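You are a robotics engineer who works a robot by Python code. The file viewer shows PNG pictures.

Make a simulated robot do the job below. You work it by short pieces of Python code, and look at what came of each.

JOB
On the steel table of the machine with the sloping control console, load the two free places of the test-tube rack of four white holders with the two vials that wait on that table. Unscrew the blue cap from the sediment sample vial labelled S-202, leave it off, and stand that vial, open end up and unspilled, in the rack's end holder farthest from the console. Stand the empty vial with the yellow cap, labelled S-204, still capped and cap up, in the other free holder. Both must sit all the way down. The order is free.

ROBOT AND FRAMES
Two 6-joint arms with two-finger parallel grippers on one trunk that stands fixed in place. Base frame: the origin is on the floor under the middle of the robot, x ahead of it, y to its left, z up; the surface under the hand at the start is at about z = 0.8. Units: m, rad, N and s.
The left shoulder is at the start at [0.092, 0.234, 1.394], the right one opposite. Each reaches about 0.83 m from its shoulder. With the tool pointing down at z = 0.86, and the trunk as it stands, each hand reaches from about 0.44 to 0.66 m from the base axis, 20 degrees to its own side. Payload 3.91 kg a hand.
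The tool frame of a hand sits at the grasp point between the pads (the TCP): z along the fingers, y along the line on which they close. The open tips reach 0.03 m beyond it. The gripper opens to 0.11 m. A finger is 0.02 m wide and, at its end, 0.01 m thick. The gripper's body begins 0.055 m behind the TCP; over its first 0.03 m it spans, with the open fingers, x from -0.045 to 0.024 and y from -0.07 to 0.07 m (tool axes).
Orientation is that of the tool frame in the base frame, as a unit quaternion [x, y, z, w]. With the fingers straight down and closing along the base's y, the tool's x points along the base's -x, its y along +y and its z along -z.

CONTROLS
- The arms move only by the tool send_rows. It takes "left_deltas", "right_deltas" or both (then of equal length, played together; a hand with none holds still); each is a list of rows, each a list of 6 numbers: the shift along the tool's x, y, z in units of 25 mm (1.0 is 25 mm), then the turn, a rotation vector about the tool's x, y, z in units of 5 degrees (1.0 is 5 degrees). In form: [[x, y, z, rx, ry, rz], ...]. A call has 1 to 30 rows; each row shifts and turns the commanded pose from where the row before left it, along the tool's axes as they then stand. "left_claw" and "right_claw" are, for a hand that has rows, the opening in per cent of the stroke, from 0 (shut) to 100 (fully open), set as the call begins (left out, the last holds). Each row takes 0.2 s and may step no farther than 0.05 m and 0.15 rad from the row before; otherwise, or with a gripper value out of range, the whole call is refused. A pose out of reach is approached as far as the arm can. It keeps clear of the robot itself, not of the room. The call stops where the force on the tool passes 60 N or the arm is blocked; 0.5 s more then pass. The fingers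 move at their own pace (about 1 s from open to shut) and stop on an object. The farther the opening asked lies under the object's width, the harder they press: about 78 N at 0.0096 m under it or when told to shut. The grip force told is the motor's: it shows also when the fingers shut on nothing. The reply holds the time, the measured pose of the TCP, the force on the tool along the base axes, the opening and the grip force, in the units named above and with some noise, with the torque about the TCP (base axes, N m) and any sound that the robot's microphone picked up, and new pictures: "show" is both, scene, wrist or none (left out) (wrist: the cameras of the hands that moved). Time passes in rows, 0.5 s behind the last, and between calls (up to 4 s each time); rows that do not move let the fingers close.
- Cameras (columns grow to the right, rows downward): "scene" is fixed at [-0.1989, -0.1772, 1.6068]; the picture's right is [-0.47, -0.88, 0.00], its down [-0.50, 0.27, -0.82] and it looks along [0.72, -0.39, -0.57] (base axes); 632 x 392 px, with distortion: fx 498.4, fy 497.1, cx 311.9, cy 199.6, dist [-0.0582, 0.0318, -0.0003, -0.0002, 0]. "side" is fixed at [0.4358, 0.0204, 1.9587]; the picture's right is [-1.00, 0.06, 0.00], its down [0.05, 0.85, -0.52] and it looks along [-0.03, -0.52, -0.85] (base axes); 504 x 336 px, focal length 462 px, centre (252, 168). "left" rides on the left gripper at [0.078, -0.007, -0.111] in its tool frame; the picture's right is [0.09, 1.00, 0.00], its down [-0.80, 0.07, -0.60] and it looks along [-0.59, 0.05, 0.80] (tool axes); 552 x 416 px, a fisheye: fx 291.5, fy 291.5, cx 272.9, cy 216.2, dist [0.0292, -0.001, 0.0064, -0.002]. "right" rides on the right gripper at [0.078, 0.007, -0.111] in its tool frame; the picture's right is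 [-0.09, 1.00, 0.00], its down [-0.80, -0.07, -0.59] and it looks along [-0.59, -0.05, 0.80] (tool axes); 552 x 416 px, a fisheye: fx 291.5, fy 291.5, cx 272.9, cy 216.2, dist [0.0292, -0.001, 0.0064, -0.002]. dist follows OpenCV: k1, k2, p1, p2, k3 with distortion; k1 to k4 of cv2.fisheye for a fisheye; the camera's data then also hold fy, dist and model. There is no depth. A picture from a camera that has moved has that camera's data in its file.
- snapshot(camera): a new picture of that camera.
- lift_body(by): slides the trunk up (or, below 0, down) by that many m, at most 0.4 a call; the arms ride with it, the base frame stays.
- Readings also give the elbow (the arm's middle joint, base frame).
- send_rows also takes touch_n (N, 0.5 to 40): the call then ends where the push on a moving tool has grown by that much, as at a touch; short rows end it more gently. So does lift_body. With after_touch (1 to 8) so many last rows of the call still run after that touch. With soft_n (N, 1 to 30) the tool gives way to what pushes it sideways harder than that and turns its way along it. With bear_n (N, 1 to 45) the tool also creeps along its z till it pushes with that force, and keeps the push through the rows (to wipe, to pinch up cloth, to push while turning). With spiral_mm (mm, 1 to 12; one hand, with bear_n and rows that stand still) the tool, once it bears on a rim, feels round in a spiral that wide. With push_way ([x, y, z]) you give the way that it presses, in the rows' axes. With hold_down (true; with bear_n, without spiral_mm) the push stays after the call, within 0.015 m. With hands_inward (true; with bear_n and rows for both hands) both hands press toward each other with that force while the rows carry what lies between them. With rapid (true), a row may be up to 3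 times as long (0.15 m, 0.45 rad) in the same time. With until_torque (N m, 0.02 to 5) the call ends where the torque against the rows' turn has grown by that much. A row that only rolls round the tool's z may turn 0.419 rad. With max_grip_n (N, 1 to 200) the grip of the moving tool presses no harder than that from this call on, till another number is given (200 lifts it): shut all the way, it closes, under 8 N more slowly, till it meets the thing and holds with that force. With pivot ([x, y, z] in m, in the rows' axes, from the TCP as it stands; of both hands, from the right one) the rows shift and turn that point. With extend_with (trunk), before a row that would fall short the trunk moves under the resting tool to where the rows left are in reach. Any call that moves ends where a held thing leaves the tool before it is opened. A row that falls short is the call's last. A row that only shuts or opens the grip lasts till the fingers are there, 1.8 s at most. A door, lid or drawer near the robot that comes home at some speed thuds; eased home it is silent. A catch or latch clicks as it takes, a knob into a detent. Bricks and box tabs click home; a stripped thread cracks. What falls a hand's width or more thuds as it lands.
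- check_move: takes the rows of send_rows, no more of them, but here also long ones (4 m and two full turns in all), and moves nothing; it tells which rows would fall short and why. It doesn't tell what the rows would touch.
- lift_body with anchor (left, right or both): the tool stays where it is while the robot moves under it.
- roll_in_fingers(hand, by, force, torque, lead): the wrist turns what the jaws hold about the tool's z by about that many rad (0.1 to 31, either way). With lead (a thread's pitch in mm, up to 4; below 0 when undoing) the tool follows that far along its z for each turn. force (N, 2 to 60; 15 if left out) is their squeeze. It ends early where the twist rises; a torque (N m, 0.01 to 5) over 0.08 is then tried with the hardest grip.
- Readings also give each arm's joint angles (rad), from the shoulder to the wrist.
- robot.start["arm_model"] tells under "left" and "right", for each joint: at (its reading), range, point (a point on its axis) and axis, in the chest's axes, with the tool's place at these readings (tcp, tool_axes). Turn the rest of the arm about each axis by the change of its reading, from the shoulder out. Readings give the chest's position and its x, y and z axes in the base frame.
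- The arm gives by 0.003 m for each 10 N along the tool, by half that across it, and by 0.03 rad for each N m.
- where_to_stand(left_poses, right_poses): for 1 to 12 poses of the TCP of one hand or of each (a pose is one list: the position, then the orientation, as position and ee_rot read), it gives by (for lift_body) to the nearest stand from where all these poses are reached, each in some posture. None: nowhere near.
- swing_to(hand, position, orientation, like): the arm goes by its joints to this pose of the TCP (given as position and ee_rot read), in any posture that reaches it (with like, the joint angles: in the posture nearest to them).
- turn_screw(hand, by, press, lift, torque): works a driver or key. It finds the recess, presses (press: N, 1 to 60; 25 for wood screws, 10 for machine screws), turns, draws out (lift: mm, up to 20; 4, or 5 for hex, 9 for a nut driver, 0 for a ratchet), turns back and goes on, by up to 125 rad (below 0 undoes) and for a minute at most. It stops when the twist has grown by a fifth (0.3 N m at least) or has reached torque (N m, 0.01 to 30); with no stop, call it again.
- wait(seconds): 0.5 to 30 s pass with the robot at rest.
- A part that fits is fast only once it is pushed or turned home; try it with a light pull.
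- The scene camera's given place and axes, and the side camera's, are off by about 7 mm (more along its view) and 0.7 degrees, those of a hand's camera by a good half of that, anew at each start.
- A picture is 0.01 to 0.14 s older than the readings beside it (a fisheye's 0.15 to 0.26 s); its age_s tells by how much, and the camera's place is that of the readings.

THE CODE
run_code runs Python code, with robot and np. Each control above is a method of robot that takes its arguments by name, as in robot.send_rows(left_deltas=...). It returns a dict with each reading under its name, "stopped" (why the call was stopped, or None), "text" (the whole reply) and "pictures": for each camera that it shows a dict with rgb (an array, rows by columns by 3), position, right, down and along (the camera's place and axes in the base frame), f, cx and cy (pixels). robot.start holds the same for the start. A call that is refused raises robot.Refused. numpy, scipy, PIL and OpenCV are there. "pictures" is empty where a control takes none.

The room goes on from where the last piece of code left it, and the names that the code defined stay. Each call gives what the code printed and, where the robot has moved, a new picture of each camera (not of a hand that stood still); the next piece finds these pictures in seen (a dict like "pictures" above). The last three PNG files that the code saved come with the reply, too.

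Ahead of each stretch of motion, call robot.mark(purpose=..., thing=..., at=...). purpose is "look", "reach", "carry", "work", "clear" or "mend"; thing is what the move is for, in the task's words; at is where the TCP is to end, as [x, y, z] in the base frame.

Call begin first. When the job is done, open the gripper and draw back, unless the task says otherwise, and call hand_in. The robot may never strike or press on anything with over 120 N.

Request:
begin()

```text
The code runs in /workdir/runs/start0.
time: 0.0
left_position: [0.6405, 0.2336, 0.9386]
left_ee_rot: [0.0, 1.0, 0.001, -0.001]
left_ft_force: [0.3, -0.6, 0.5]
left_torque: [0.01, -0.01, -0.03]
left_width: 0.1099
left_grip_force: 0.1
left_joint angles: [0.766, 0.136, 0.0, 0.806, 0.168, -1.555, 0.077]
left_elbow: [0.3489, 0.2529, 1.1556]
right_position: [0.3644, -0.4137, 1.1489]
right_ee_rot: [-0.001, 1.0, 0.001, 0.0]
right_ft_force: [0.3, -0.2, -0.4]
right_torque: [-0.03, 0.01, 0.02]
right_width: 0.1101
right_grip_force: 0.0
right_joint angles: [-0.773, 2.52, 0.0, 2.145, 1.986, -0.415, 0.506]
right_elbow: [0.2393, -0.4556, 1.6039]
trunk travel left (down, up): [-0.885, 0.055]
chest position: [0.0048, -0.0019, 1.3896]
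chest axes: [[1.0, 0.0002, -0.0042], [-0.0002, 1.0, 0.0011], [0.0042, -0.0011, 1.0]]
at 0 s; pictures: scene, right, left, side
```

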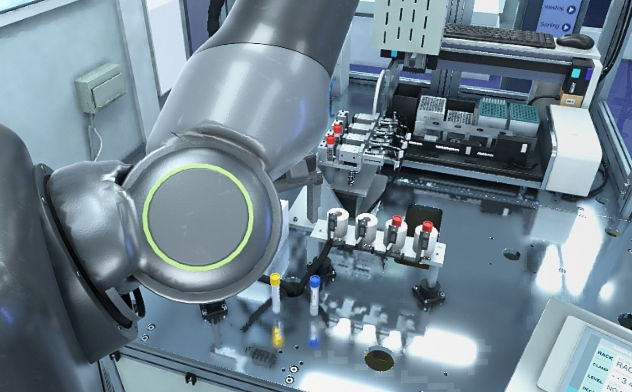

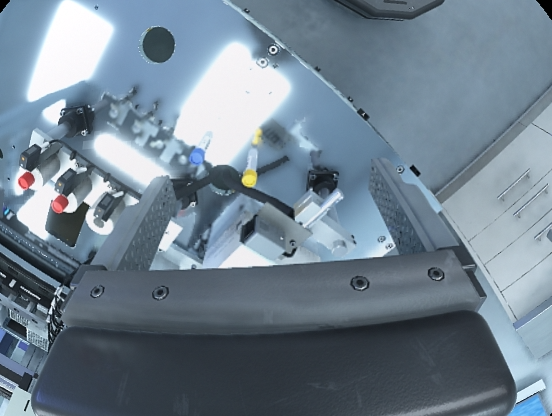

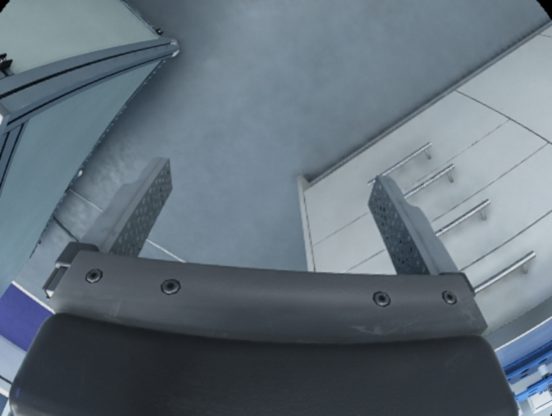

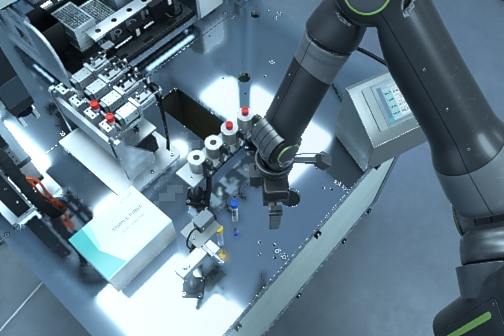

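```python
from PIL import Image
import cv2, json
S=robot.start
for k,v in S.items():
    if k!='pictures': print(k,v)
for c,p in S['pictures'].items():
    print(c,{k:v for k,v in p.items() if k!='rgb'})
def crop(p,box,s,name):
    im=Image.fromarray(p['rgb']).crop(box); im=im.resize((im.width*s,im.height*s),Image.BICUBIC); im.save(name)
P=S['pictures']
crop(P['scene'],(230,170,470,370),5,'a.png')
crop(P['side'],(140,80,340,310),5,'b.png')
crop(P['right'],(0,80,360,280),4,'c.png')
```

```text
stopped None
text time: 0.0
left_position: [0.6405, 0.2336, 0.9386]
left_ee_rot: [0.0, 1.0, 0.001, -0.001]
left_ft_force: [0.3, -0.6, 0.5]
left_torque: [0.01, -0.01, -0.03]
left_width: 0.1099
left_grip_force: 0.1
left_joint angles: [0.766, 0.136, 0.0, 0.806, 0.168, -1.555, 0.077]
left_elbow: [0.3489, 0.2529, 1.1556]
right_position: [0.3644, -0.4137, 1.1489]
right_ee_rot: [-0.001, 1.0, 0.001, 0.0]
right_ft_force: [0.3, -0.2, -0.4]
right_torque: [-0.03, 0.01, 0.02]
right_width: 0.1101
right_grip_force: 0.0
right_joint angles: [-0.773, 2.52, 0.0, 2.145, 1.986, -0.415, 0.506]
right_elbow: [0.2393, -0.4556, 1.6039]
trunk travel left (down, up): [-0.885, 0.055]
chest position: [0.0048, -0.0019, 1.3896]
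chest axes: [[1.0, 0.0002, -0.0042], [-0.0002, 1.0, 0.0011], [0.0042, -0.0011, 1.0]]
time 0.0
left_position [0.6405, 0.2336, 0.9386]
left_ee_rot [0.0, 1.0, 0.001, -0.001]
left_ft_force [0.3, -0.6, 0.5]
left_torque [0.01, -0.01, -0.03]
left_width 0.1099
left_grip_force 0.1
left_joint angles [0.766, 0.136, 0.0, 0.806, 0.168, -1.555, 0.077]
left_elbow [0.3489, 0.2529, 1.1556]
right_position [0.3644, -0.4137, 1.1489]
right_ee_rot [-0.001, 1.0, 0.001, 0.0]
right_ft_force [0.3, -0.2, -0.4]
right_torque [-0.03, 0.01, 0.02]
right_width 0.1101
right_grip_force 0.0
right_joint angles [-0.773, 2.52, 0.0, 2.145, 1.986, -0.415, 0.506]
right_elbow [0.2393, -0.4556, 1.6039]
trunk travel left (down, up) [-0.885, 0.055]
chest position [0.0048, -0.0019, 1.3896]
chest axes [[1.0, 0.0002, -0.0042], [-0.0002, 1.0, 0.0011], [0.0042, -0.0011, 1.0]]
arm_model {'left': {'at': [0.76672, 0.13666, 0.0, 0.80704, 0.16738, -1.55422, 0.07732], 'range': [[-1.15192, 2.96706], [-0.40143, 2.56563], [0.0, 0.0], [0.03491, 2.51327], [-2.86234, 2.86234], [-2.00713, 2.00713], [-3.00197, 3.00197]], 'point': [[0.0741, 0.1665, 0.0003], [0.0861, 0.2353, 0.005], [0.1588, 0.2423, -0.0704], [0.3428, 0.2552, -0.233], [0.4354, 0.2514, -0.2535], [0.632, 0.2362, -0.2553], [0.6324, 0.2361, -0.3103]], 'axis': [[0.001, -0.9692, -0.2463], [0.7174, -0.1709, 0.6754], [0.0, 0.0, 0.0], [-0.0777, -0.983, -0.1662], [-0.997, 0.0773, 0.0091], [-0.0773, -0.997, 0.0004], [-0.0074, 0.0009, 1.0]], 'slides': [False, False, False, False, False, False, False], 'tcp': [0.6334, 0.236, -0.4453], 'tool_axes': [[-1.0, 0.0001, -0.0074], [0.0001, 1.0, -0.0009], [0.0074, -0.0009, -1.0]]}, 'right': {'at': [-0.77266, 2.52043, 0.0, 2.14553, 1.98688, -0.41591, 0.5058], 'range': [[-1.15192, 2.96706], [-0.40143, 2.56563], [0.0, 0.0], [0.03491, 2.51327],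 [-2.86234, 2.86234], [-2.00713, 2.00713], [-3.00197, 3.00197]], 'point': [[0.0741, -0.1635, 0.0007], [0.062, -0.2323, 0.0055], [0.1089, -0.2981, 0.0725], [0.2328, -0.455, 0.2155], [0.2816, -0.4493, 0.1343], [0.3526, -0.4109, -0.0456], [0.3531, -0.411, -0.1006]], 'axis': [[-0.0011, -0.9686, 0.2484], [-0.7189, 0.1734, 0.6732], [0.0, 0.0, 0.0], [0.5325, 0.7598, 0.3729], [0.3605, 0.195, -0.9121], [0.4852, -0.8744, 0.0049], [0.008, -0.0012, -1.0]], 'slides': [False, False, False, False, False, False, False], 'tcp': [0.3542, -0.4111, -0.2356], 'tool_axes': [[-1.0, -0.0008, -0.008], [-0.0008, 1.0, -0.0012], [0.008, -0.0012, -1.0]]}}
scene {'position': array([-0.1989, -0.1772,  1.6068]), 'right': array([-0.4738, -0.8806,  0.    ]), 'down': array([-0.5037,  0.271 , -0.8202]), 'along': array([ 0.7223, -0.3886, -0.572 ]), 'f': 498.4, 'cx': 311.9, 'cy': 199.6, 'fy': 497.1, 'dist': array([-0.0582,  0.0318, -0.0003, -0.0002,  0.    ]), 'model': 'radial', 'age_s': 0.053}
right {'position': array([ 0.2861, -0.4067,  1.2618]), 'right': array([ 0.087 ,  0.9962, -0.0014]), 'down': array([ 0.8017, -0.0691,  0.5938]), 'along': array([ 0.5914, -0.0527, -0.8047]), 'f': 291.5, 'cx': 272.9, 'cy': 216.2, 'fy': 291.5, 'dist': array([ 0.0292, -0.001 ,  0.0064, -0.002 ]), 'model': 'fisheye', 'age_s': 0.188}
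left {'position': array([0.5621, 0.227 , 1.0518]), 'right': array([-8.750e-02,  9.962e-01,  7.000e-04]), 'down': array([0.8006, 0.0699, 0.5952]), 'along': array([ 0.5929,  0.0527, -0.8036]), 'f': 291.5, 'cx': 272.9, 'cy': 216.2, 'fy': 291.5, 'dist': array([ 0.0292, -0.001 ,  0.0064, -0.002 ]), 'model': 'fisheye', 'age_s': 0.214}
side {'position': array([0.4358, 0.0204, 1.9587]), 'right': array([-0.9982,  0.0592,  0.    ]), 'down': array([ 0.0504,  0.8498, -0.5247]), 'along': array([-0.0311, -0.5238, -0.8513]), 'f': 461.6, 'cx': 252.0, 'cy': 168.0, 'age_s': 0.083}
at 0 s; pictures: a.png, b.png, c.png
```

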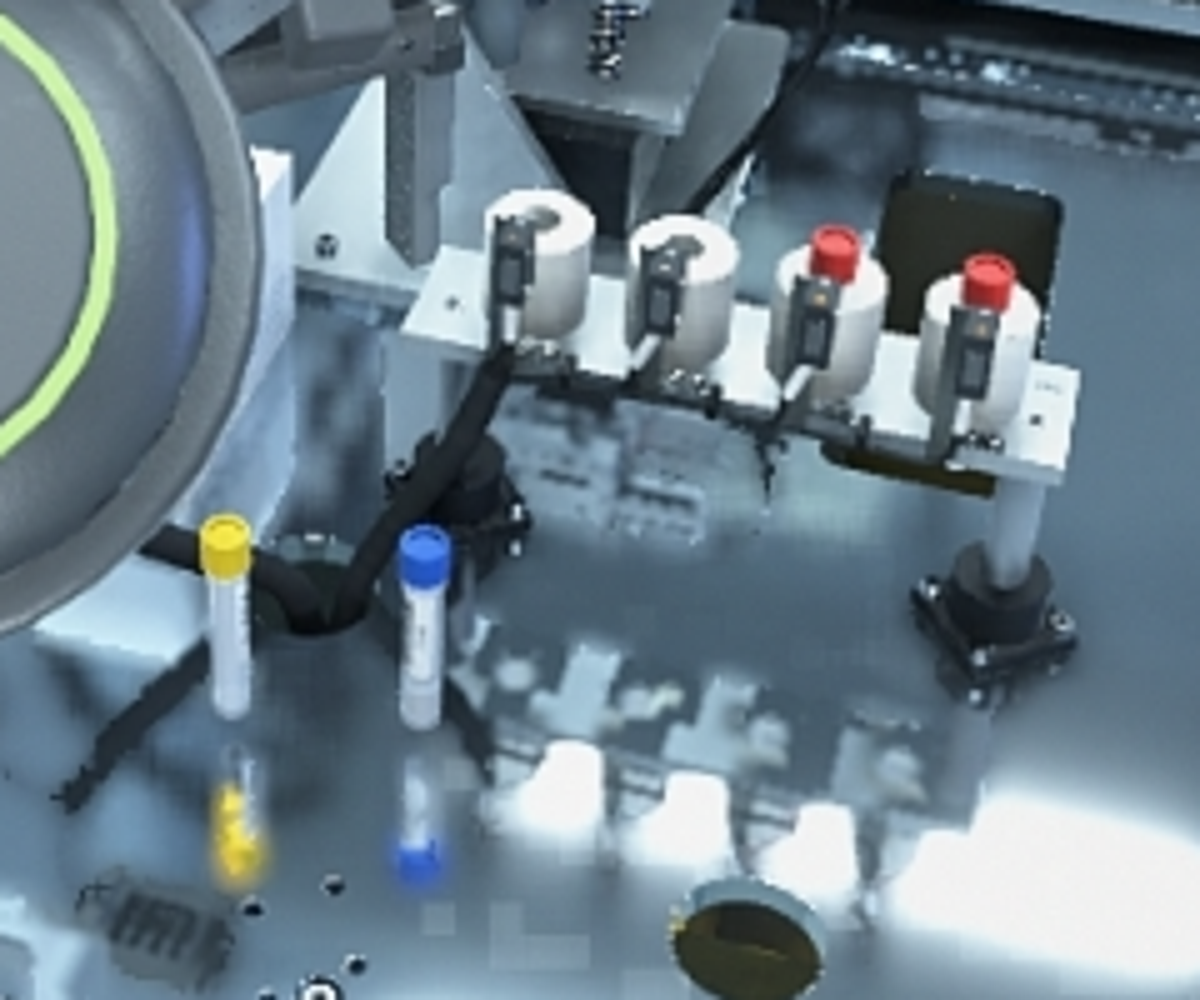

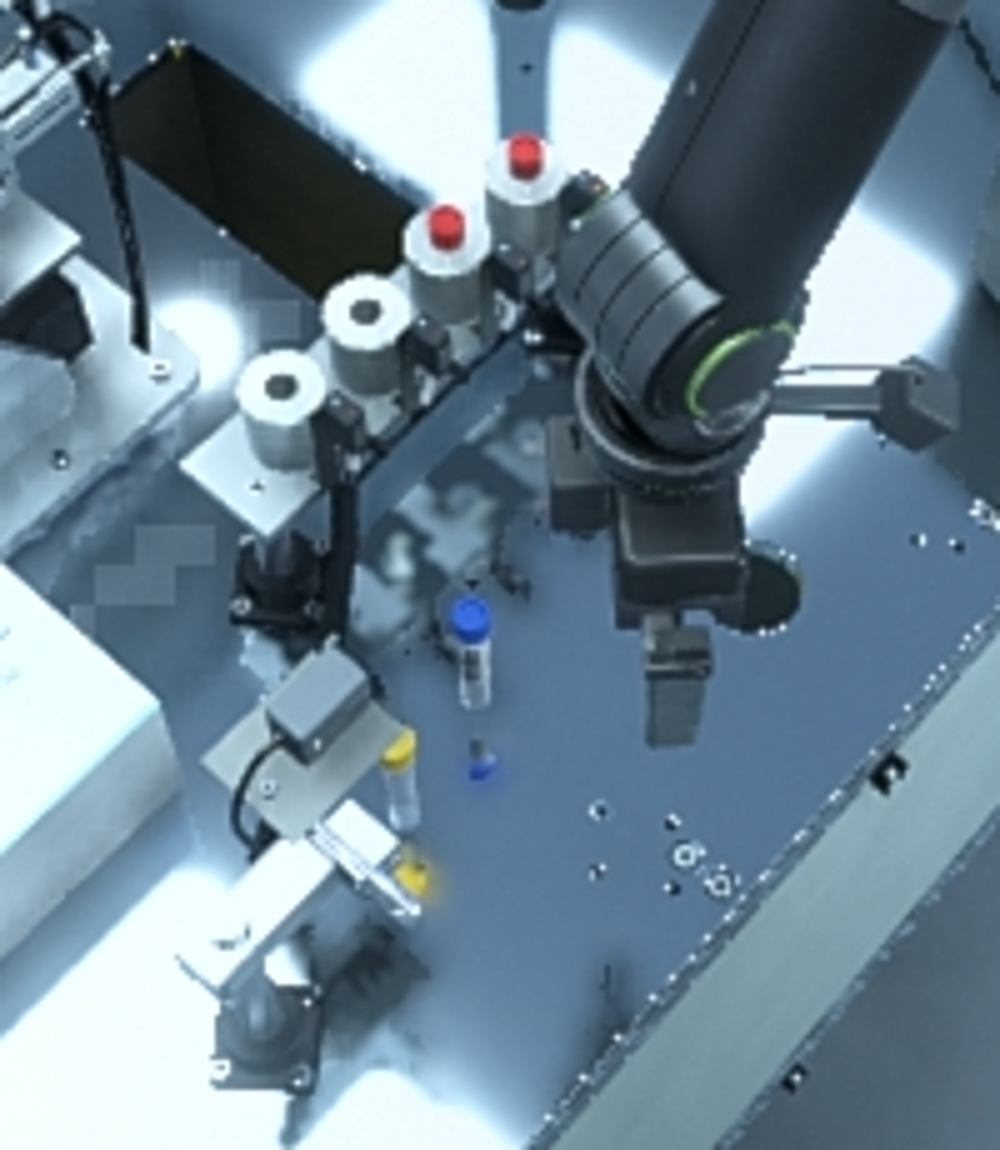

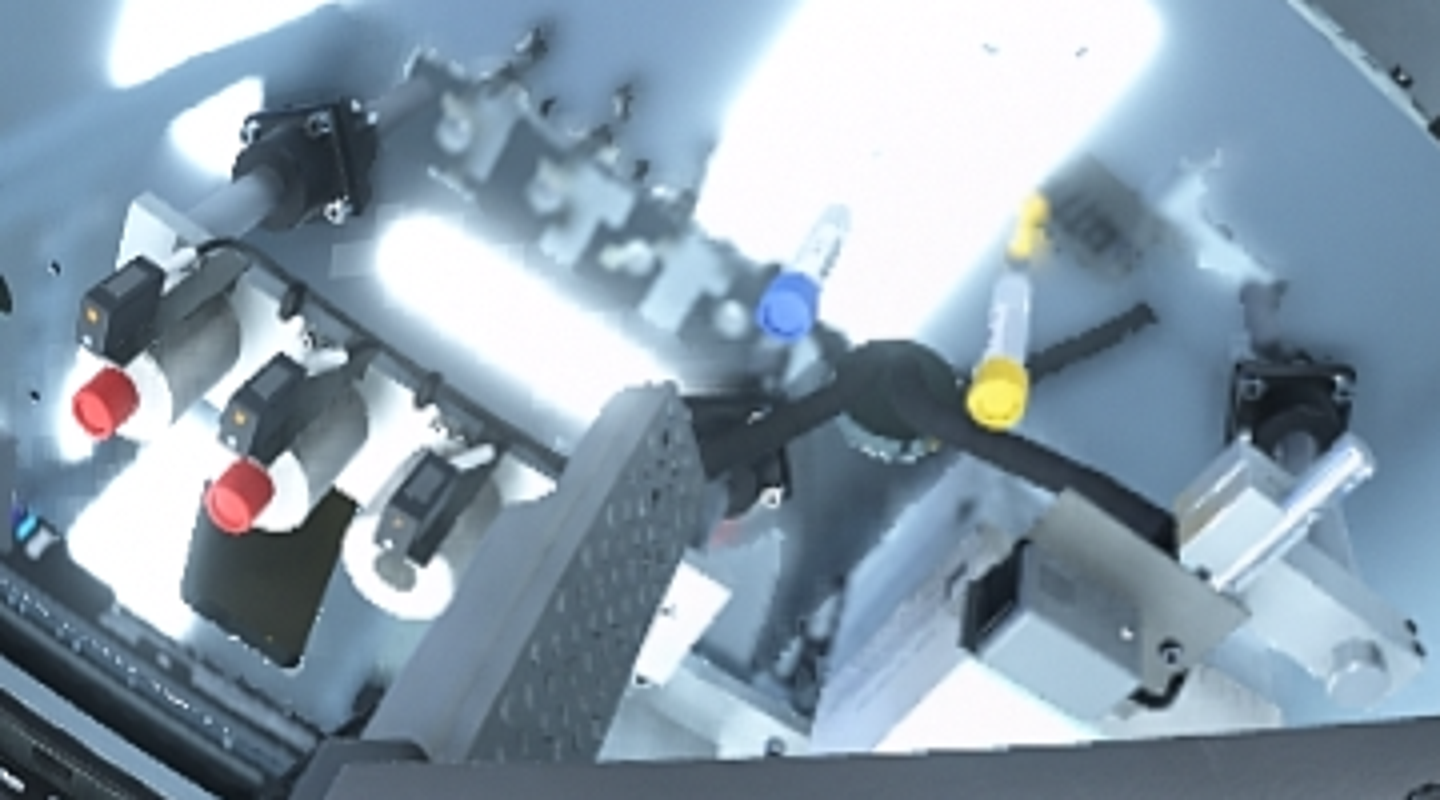

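```python
from scipy.spatial.transform import Rotation as R
from scipy.optimize import least_squares
np.set_printoptions(precision=4,suppress=True,linewidth=160)
def Kof(p): return np.array([[p['f'],0,p['cx']],[0,p.get('fy',p['f']),p['cy']],[0,0,1.]])
def Rof(p):
    M=np.array([p['right'],p['down'],p['along']],float); u,s,vt=np.linalg.svd(M); return u@vt
def ray(p,uv):
    K=Kof(p); pt=np.array([[uv]],float)
    m=p.get('model')
    if m=='fisheye': n=cv2.fisheye.undistortPoints(pt,K,np.array(p['dist'],float))[0,0]
    elif m=='radial': n=cv2.undistortPoints(pt,K,np.array(p['dist'],float))[0,0]
    else: n=np.array([(uv[0]-K[0,2])/K[0,0],(uv[1]-K[1,2])/K[1,1]])
    d=Rof(p).T@np.array([n[0],n[1],1]); return np.array(p['position'],float),d/np.linalg.norm(d)
def proj(p,X):
    X=np.atleast_2d(np.array(X,float)); c=(X-np.array(p['position']))@Rof(p).T; K=Kof(p); m=p.get('model')
    if m=='fisheye':
        r=np.hypot(c[:,0],c[:,1]); th=np.arctan2(r,c[:,2]); k=p['dist']
        td=th*(1+k[0]*th**2+k[1]*th**4+k[2]*th**6+k[3]*th**8)
        return np.c_[K[0,2]+K[0,0]*td*c[:,0]/r,K[1,2]+K[1,1]*td*c[:,1]/r]
    d=np.array(p['dist'],float) if m=='radial' else np.zeros(5)
    return cv2.projectPoints(c,np.zeros(3),np.zeros(3),K,d)[0][:,0]
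def tri(obs):
    A=np.zeros((3,3));b=np.zeros(3)
    rs=[ray(p,uv) for p,uv in obs]
    for o,d in rs:
        M=np.eye(3)-np.outer(d,d);A+=M;b+=M@o
    X=np.linalg.solve(A,b)
    return X,[round(float(np.linalg.norm(np.cross(X-o,d)))*1000,1) for o,d in rs]
def onz(p,uv,z):
    o,d=ray(p,uv); return o+d*(z-o[2])/d[2]
sc=lambda x,y:(P['scene'],(230+x/5-.5,170+y/5-.5))
sd=lambda x,y:(P['side'],(140+x/5-.5,80+y/5-.5))
rt=lambda x,y:(P['right'],(x/4-.5,80+y/4-.5))
pts={'blue top':[sc(425,538),sd(470,612),rt(785,315)],
'blue bot':[sc(420,718),sd(476,700),rt(835,215)],
'yel top':[sc(225,528),sd(397,738),rt(996,406)],
'yel bot':[sc(231,708),sd(405,820),rt(1014,283)],
'red1':[sc(990,266),sd(525,147),rt(97,410)],
'red2':[sc(836,238),sd(446,220),rt(232,505)],
'h2':[sc(684,245),sd(366,312),rt(397,570)],
'h1':[sc(540,217),sd(281,387)],
'hole':[sc(747,940),sd(755,590),(P['right'],(158,44))],
}
for k,v in pts.items(): print(k,*tri(v))
crop(P['side'],(0,0,504,336),3,'a.png')
crop(P['scene'],(0,0,632,392),2,'b.png')
```

```text
blue top [ 0.4488 -0.5317  0.8969] [2.0, 2.4, 4.1]
blue bot [ 0.4496 -0.5322  0.7908] [2.0, 1.7, 3.1]
yel top [ 0.4885 -0.4608  0.9022] [1.2, 1.6, 2.7]
yel bot [ 0.4896 -0.4604  0.7948] [1.8, 3.1, 4.3]
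red1 [ 0.4075 -0.7757  0.9758] [1.8, 2.1, 2.3]
red2 [ 0.4526 -0.7288  0.9769] [2.4, 2.5, 1.6]
h2 [ 0.4975 -0.6832  0.96  ] [2.2, 2.0, 0.9]
h1 [ 0.5421 -0.6371  0.9627] [2.2, 2.2]
hole [ 0.2859 -0.5891  0.7927] [0.9, 4.3, 4.2]
at 0 s; pictures: a.png, b.png
```

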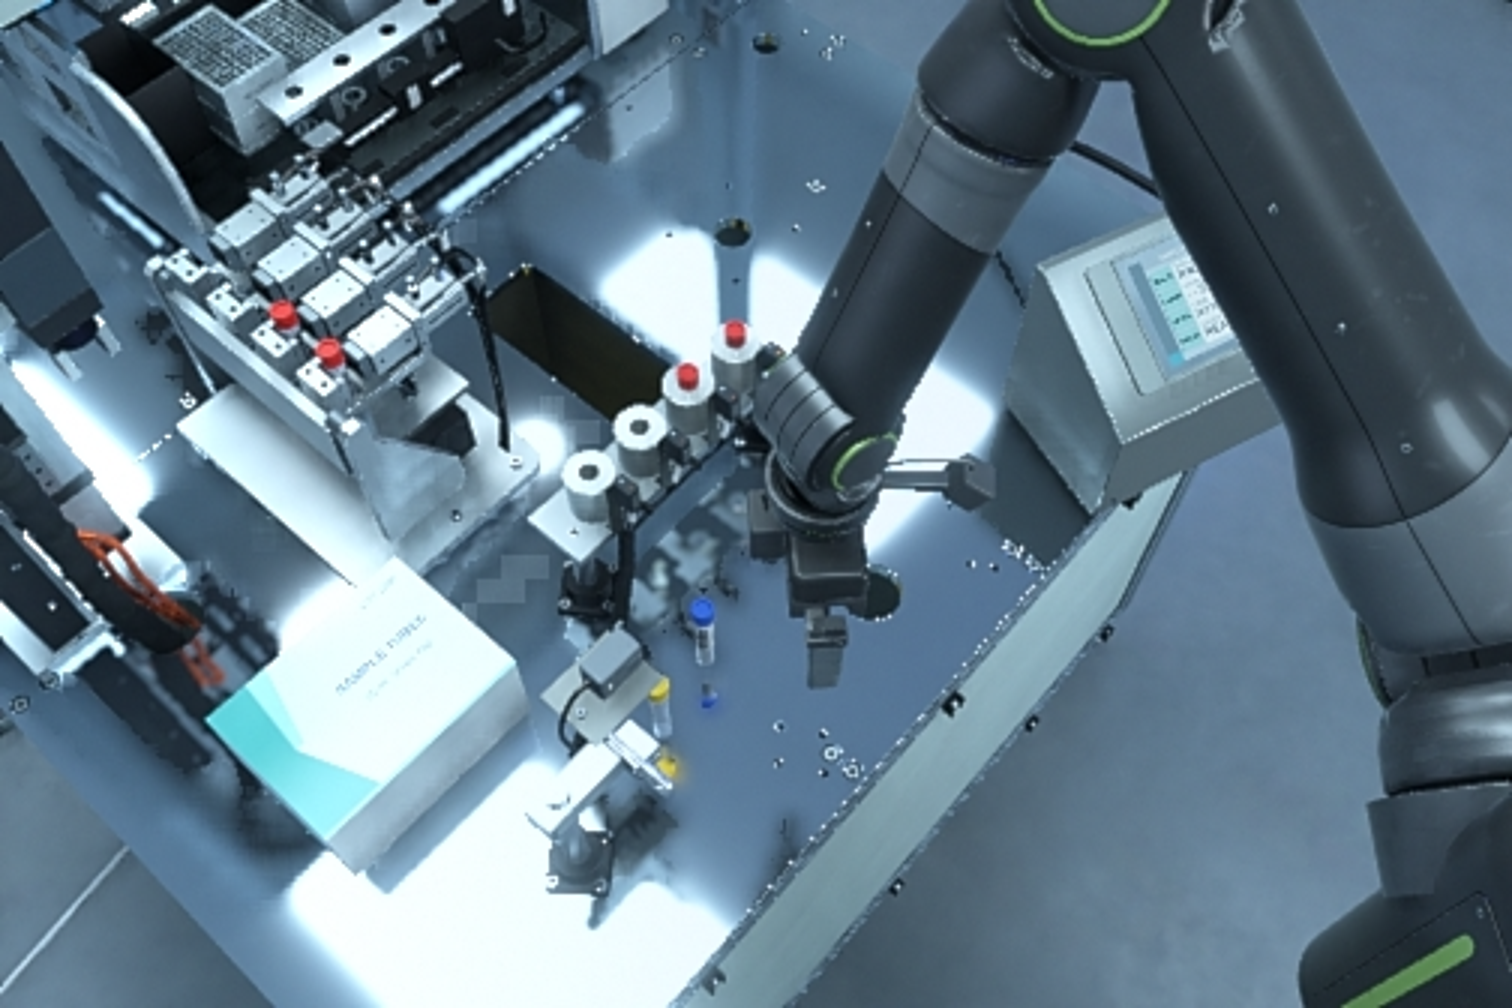

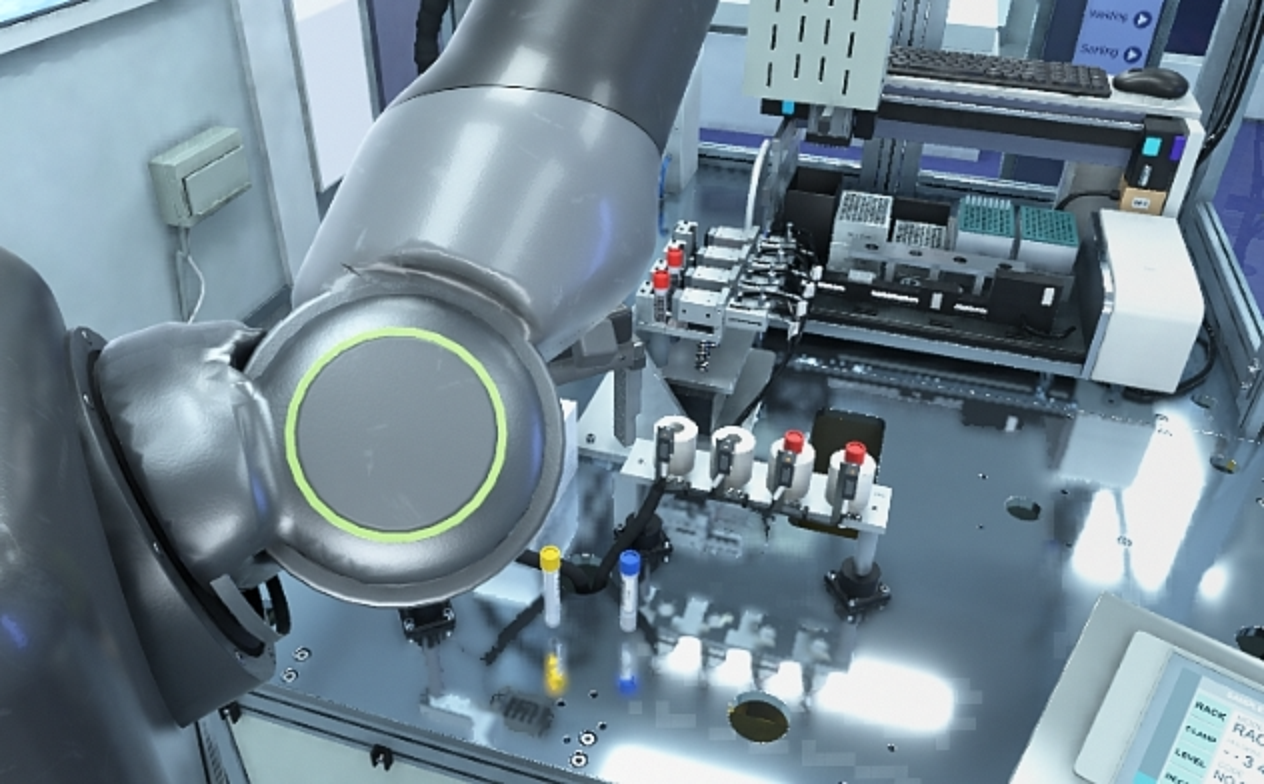

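```python
def avg(cam,n=6):
    ims=[]
    for i in range(n):
        r=robot.snapshot(camera=cam); p=r['pictures'][cam]; ims.append(p['rgb'].astype(float))
    p=dict(p); p['rgbf']=np.mean(ims,0); p['rgb']=np.clip(p['rgbf']+.5,0,255).astype(np.uint8); p['r']={k:v for k,v in r.items() if k not in('pictures',)}
    return p
P0={c:avg(c) for c in ['scene','side','right']}
print(P0['right']['r'])
from PIL import ImageDraw
def gcrop(p,box,s,name,step=10,marks=None):
    im=Image.fromarray(p['rgb']).crop(box); im=im.resize((im.width*s,im.height*s),Image.LANCZOS); d=ImageDraw.Draw(im)
    for x in range((box[0]//step+1)*step,box[2],step):
        X=(x-box[0]+.5)*s; d.line([X,0,X,8],fill=(255,0,0)); d.text((X+2,8),str(x),fill=(255,0,0))
    for y in range((box[1]//step+1)*step,box[3],step):
        Y=(y-box[1]+.5)*s; d.line([0,Y,8,Y],fill=(255,0,0)); d.text((10,Y-4),str(y),fill=(255,0,0))
    if marks is not None:
        for u,v in marks:
            X=(u-box[0]+.5)*s;Y=(v-box[1]+.5)*s; d.ellipse([X-1.5,Y-1.5,X+1.5,Y+1.5],fill=(255,0,255))
    im.save(name)
gcrop(P0['scene'],(305,195,455,285),10,'a.png')
gcrop(P0['side'],(165,195,255,305),10,'b.png')
gcrop(P0['right'],(220,140,380,280),8,'c.png')
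```

```text
{'stopped': None, 'text': 'taken', 'taken': ''}
at 0 s; pictures: a.png, b.png, c.png
```

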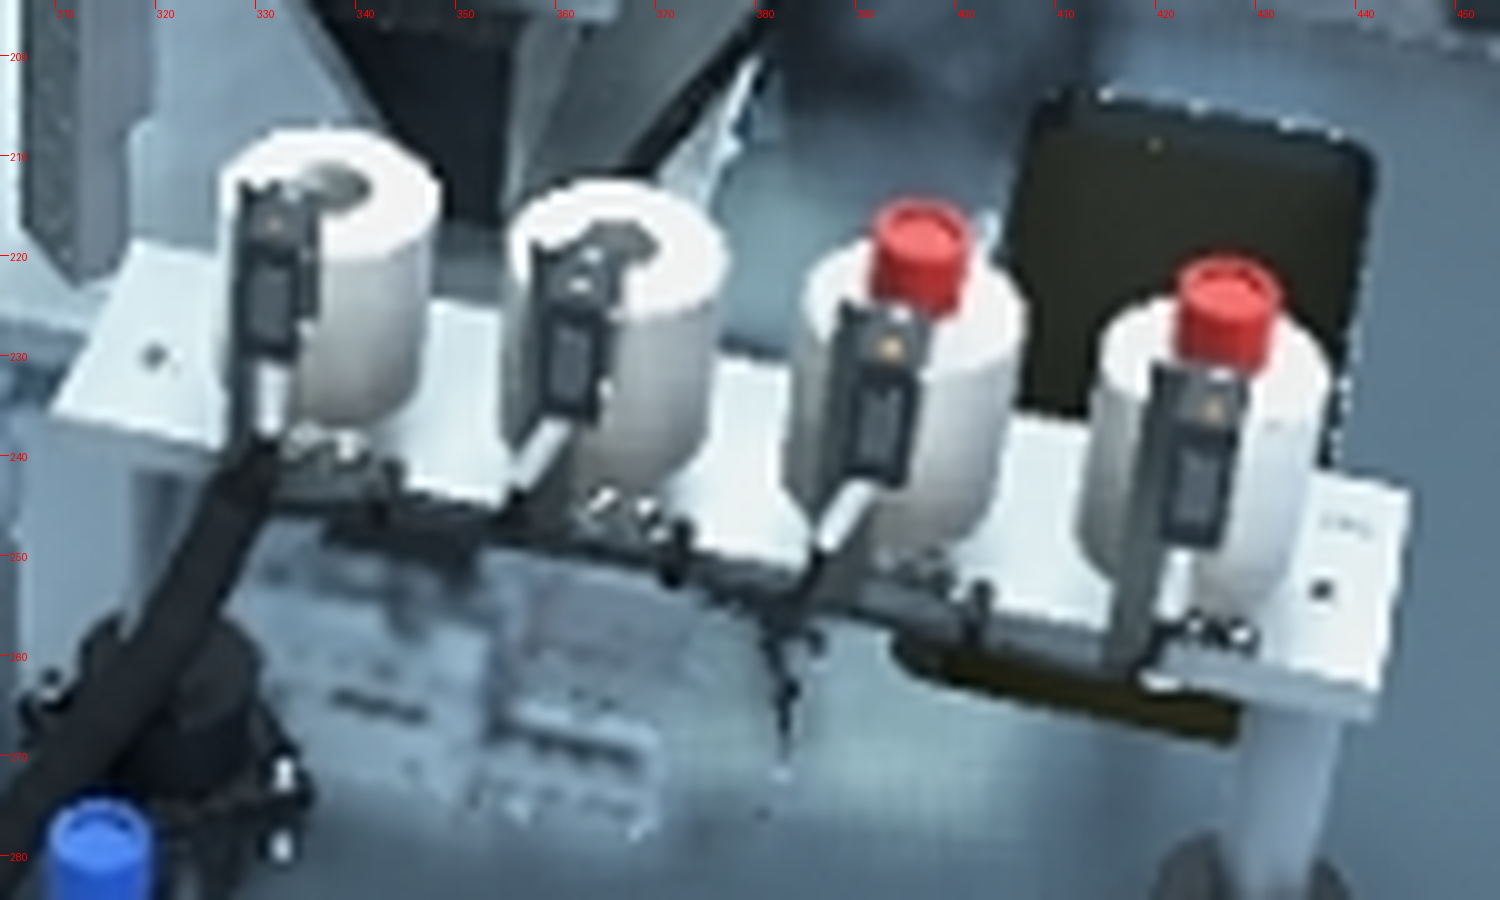

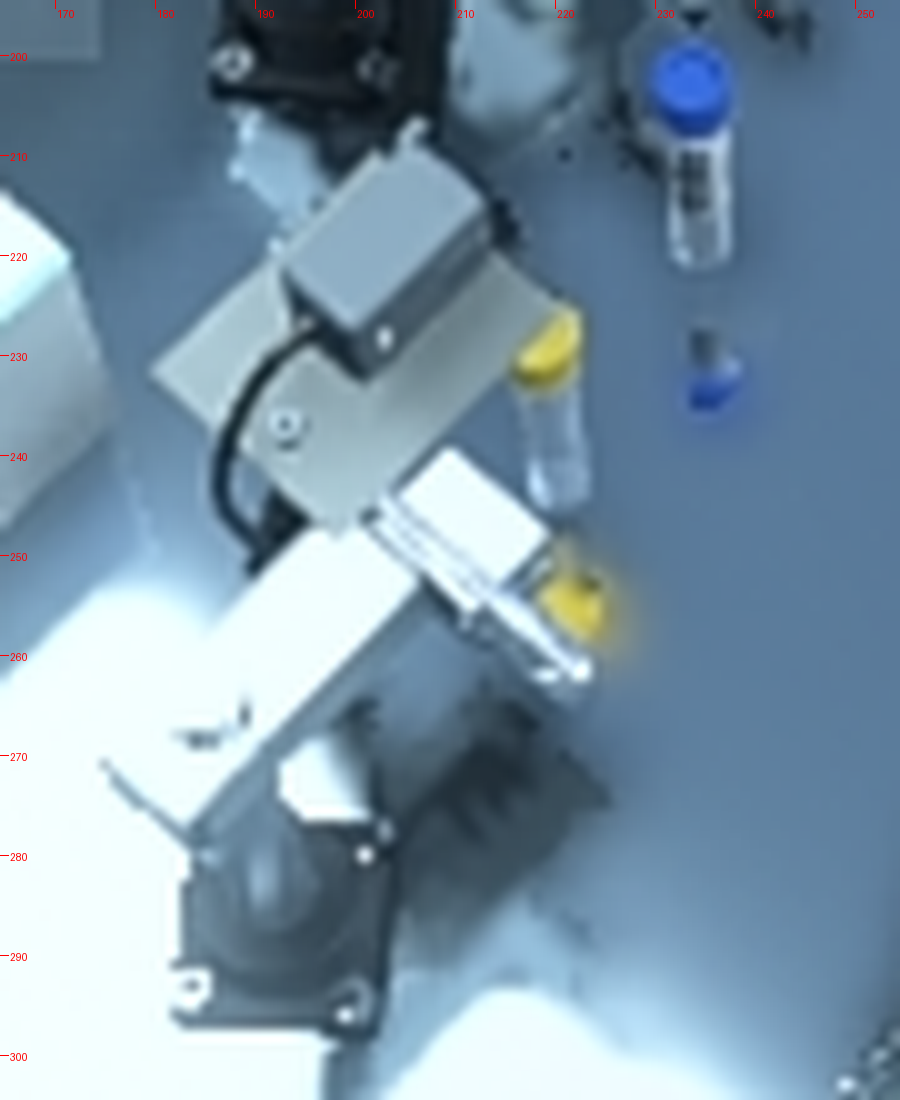

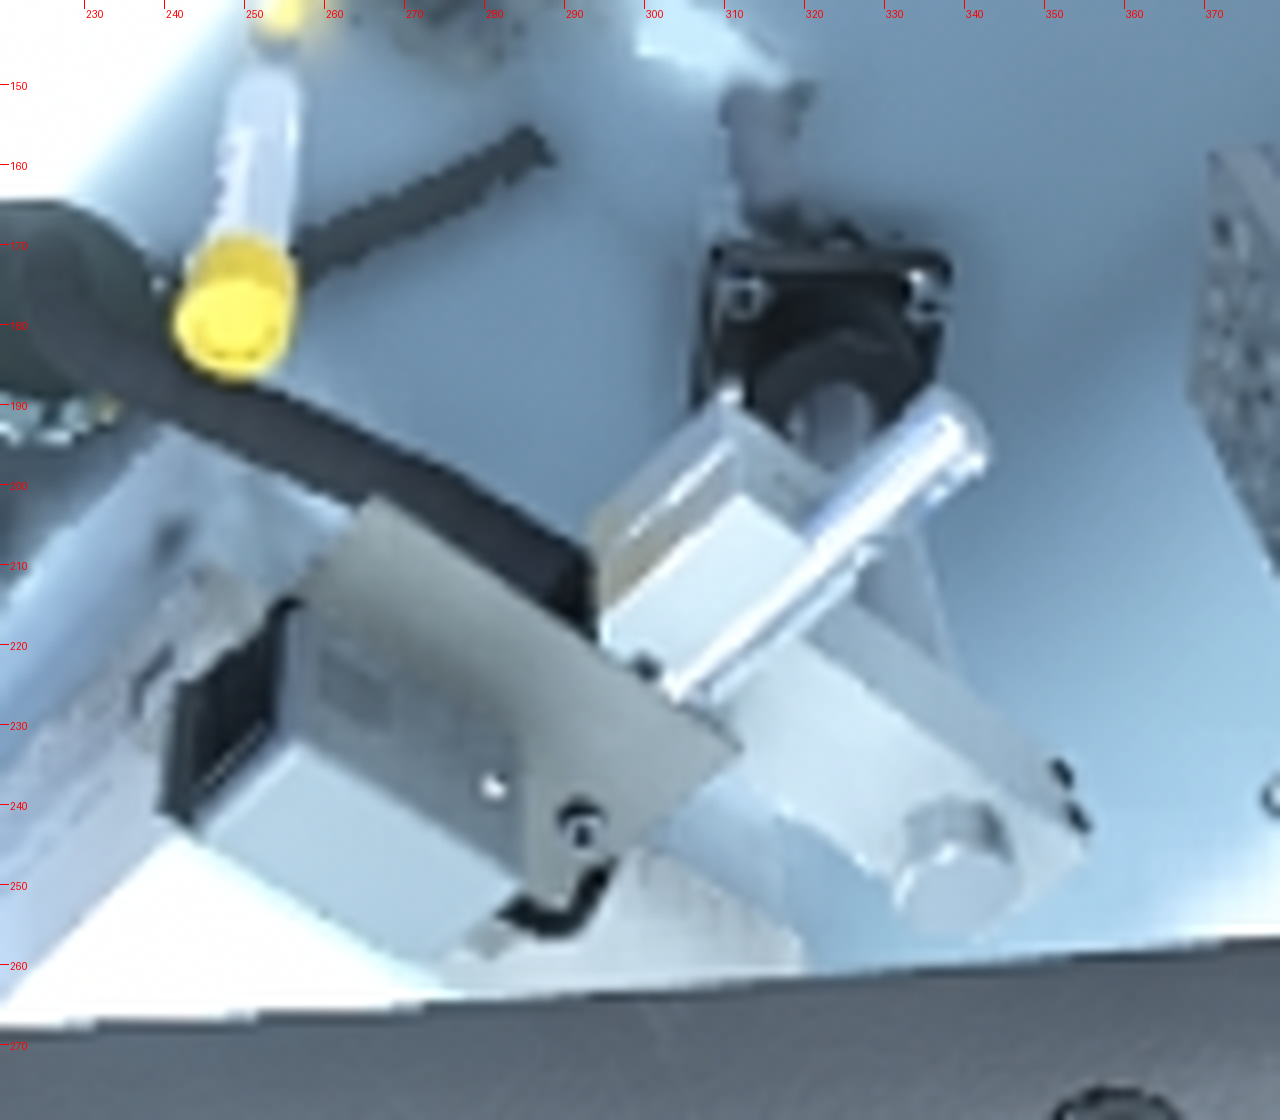

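```python
SC,SD,RT=P0['scene'],P0['side'],P0['right']
ob={'plate corner near':[(SD,(220.5,225)),(RT,(266,201.5))],
'plate corner 2':[(SD,(198.5,247.5)),(RT,(312,232.5))],
'scanner top corner':[(SD,(213,215)),(RT,(256.5,232.5))],
'scanner top c2':[(SD,(200,227)),(RT,(284.5,250))],
'screw':[(SD,(193,236.7)),(RT,(292.3,243))],
'rod end':[(SD,(221.5,262)),(RT,(339.5,193))],
'block c':[(SD,(219,248)),(RT,(312,201.5))],
'post top':[(SD,(185,265)),(RT,(339.5,250))],
'foot screw':[(SD,(199,295)),(RT,(335.5,176.5))],
'rackplate c1':[(SD,(192.6,186)),(SC,(309.8,235.3))],
'rackplate c2':[(SD,(175.7,172.5)),(SC,(318,218.5))],
'rackplate hole':[(SD,(191,176.8)),(SC,(319.8,230))],
'led4':[(SC,(425.7,235.2)),(RT,(22.7,158.5))],
'led3':[(SC,(393.5,229)),(RT,(59.5,184))],
}
for k,v in ob.items(): print(k,*tri(v))
for uv in [(223,335),(290,258),(370,170)]: print('edge',onz(SD,uv,0.797))
for uv in [(228,0),(340,95),(420,180)]: print('edgeR',onz(RT,uv,0.797))
gcrop(SC,(255,265,335,325),16,'a.png')
gcrop(SD,(170,100,270,200),11,'b.png')
gcrop(RT,(10,120,130,240),9,'c.png')
```

```text
plate corner near [ 0.4813 -0.4345  0.9679] [2.6, 2.6]
plate corner 2 [ 0.5319 -0.3796  0.9721] [2.9, 2.9]
scanner top corner [ 0.497  -0.445   1.0049] [0.8, 0.8]
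scanner top c2 [ 0.5261 -0.4153  1.0067] [1.6, 1.6]
screw [ 0.5447 -0.4058  0.9751] [2.4, 2.4]
rod end [ 0.48   -0.3447  0.9643] [3.8, 3.8]
block c [ 0.486  -0.3782  0.9676] [2.2, 2.2]
post top [ 0.5624 -0.3406  0.9753] [1.0, 1.0]
foot screw [ 0.5453 -0.3196  0.8074] [4.3, 4.3]
rackplate c1 [ 0.5547 -0.5768  0.9154] [0.8, 0.8]
rackplate c2 [ 0.5996 -0.6214  0.9153] [1.6, 1.6]
rackplate hole [ 0.559  -0.6041  0.917 ] [0.9, 0.9]
led4 [ 0.366  -0.7358  0.9902] [0.6, 0.6]
led3 [ 0.4116 -0.6906  0.9904] [0.1, 0.1]
edge [ 0.4914 -0.2251  0.797 ]
edge [ 0.3098 -0.4099  0.797 ]
edge [ 0.0465 -0.6669  0.797 ]
edgeR [ 0.2345 -0.4681  0.797 ]
edgeR [ 0.3967 -0.3092  0.797 ]
edgeR [ 0.5645 -0.1418  0.797 ]
at 0 s; pictures: a.png, b.png, c.png
```

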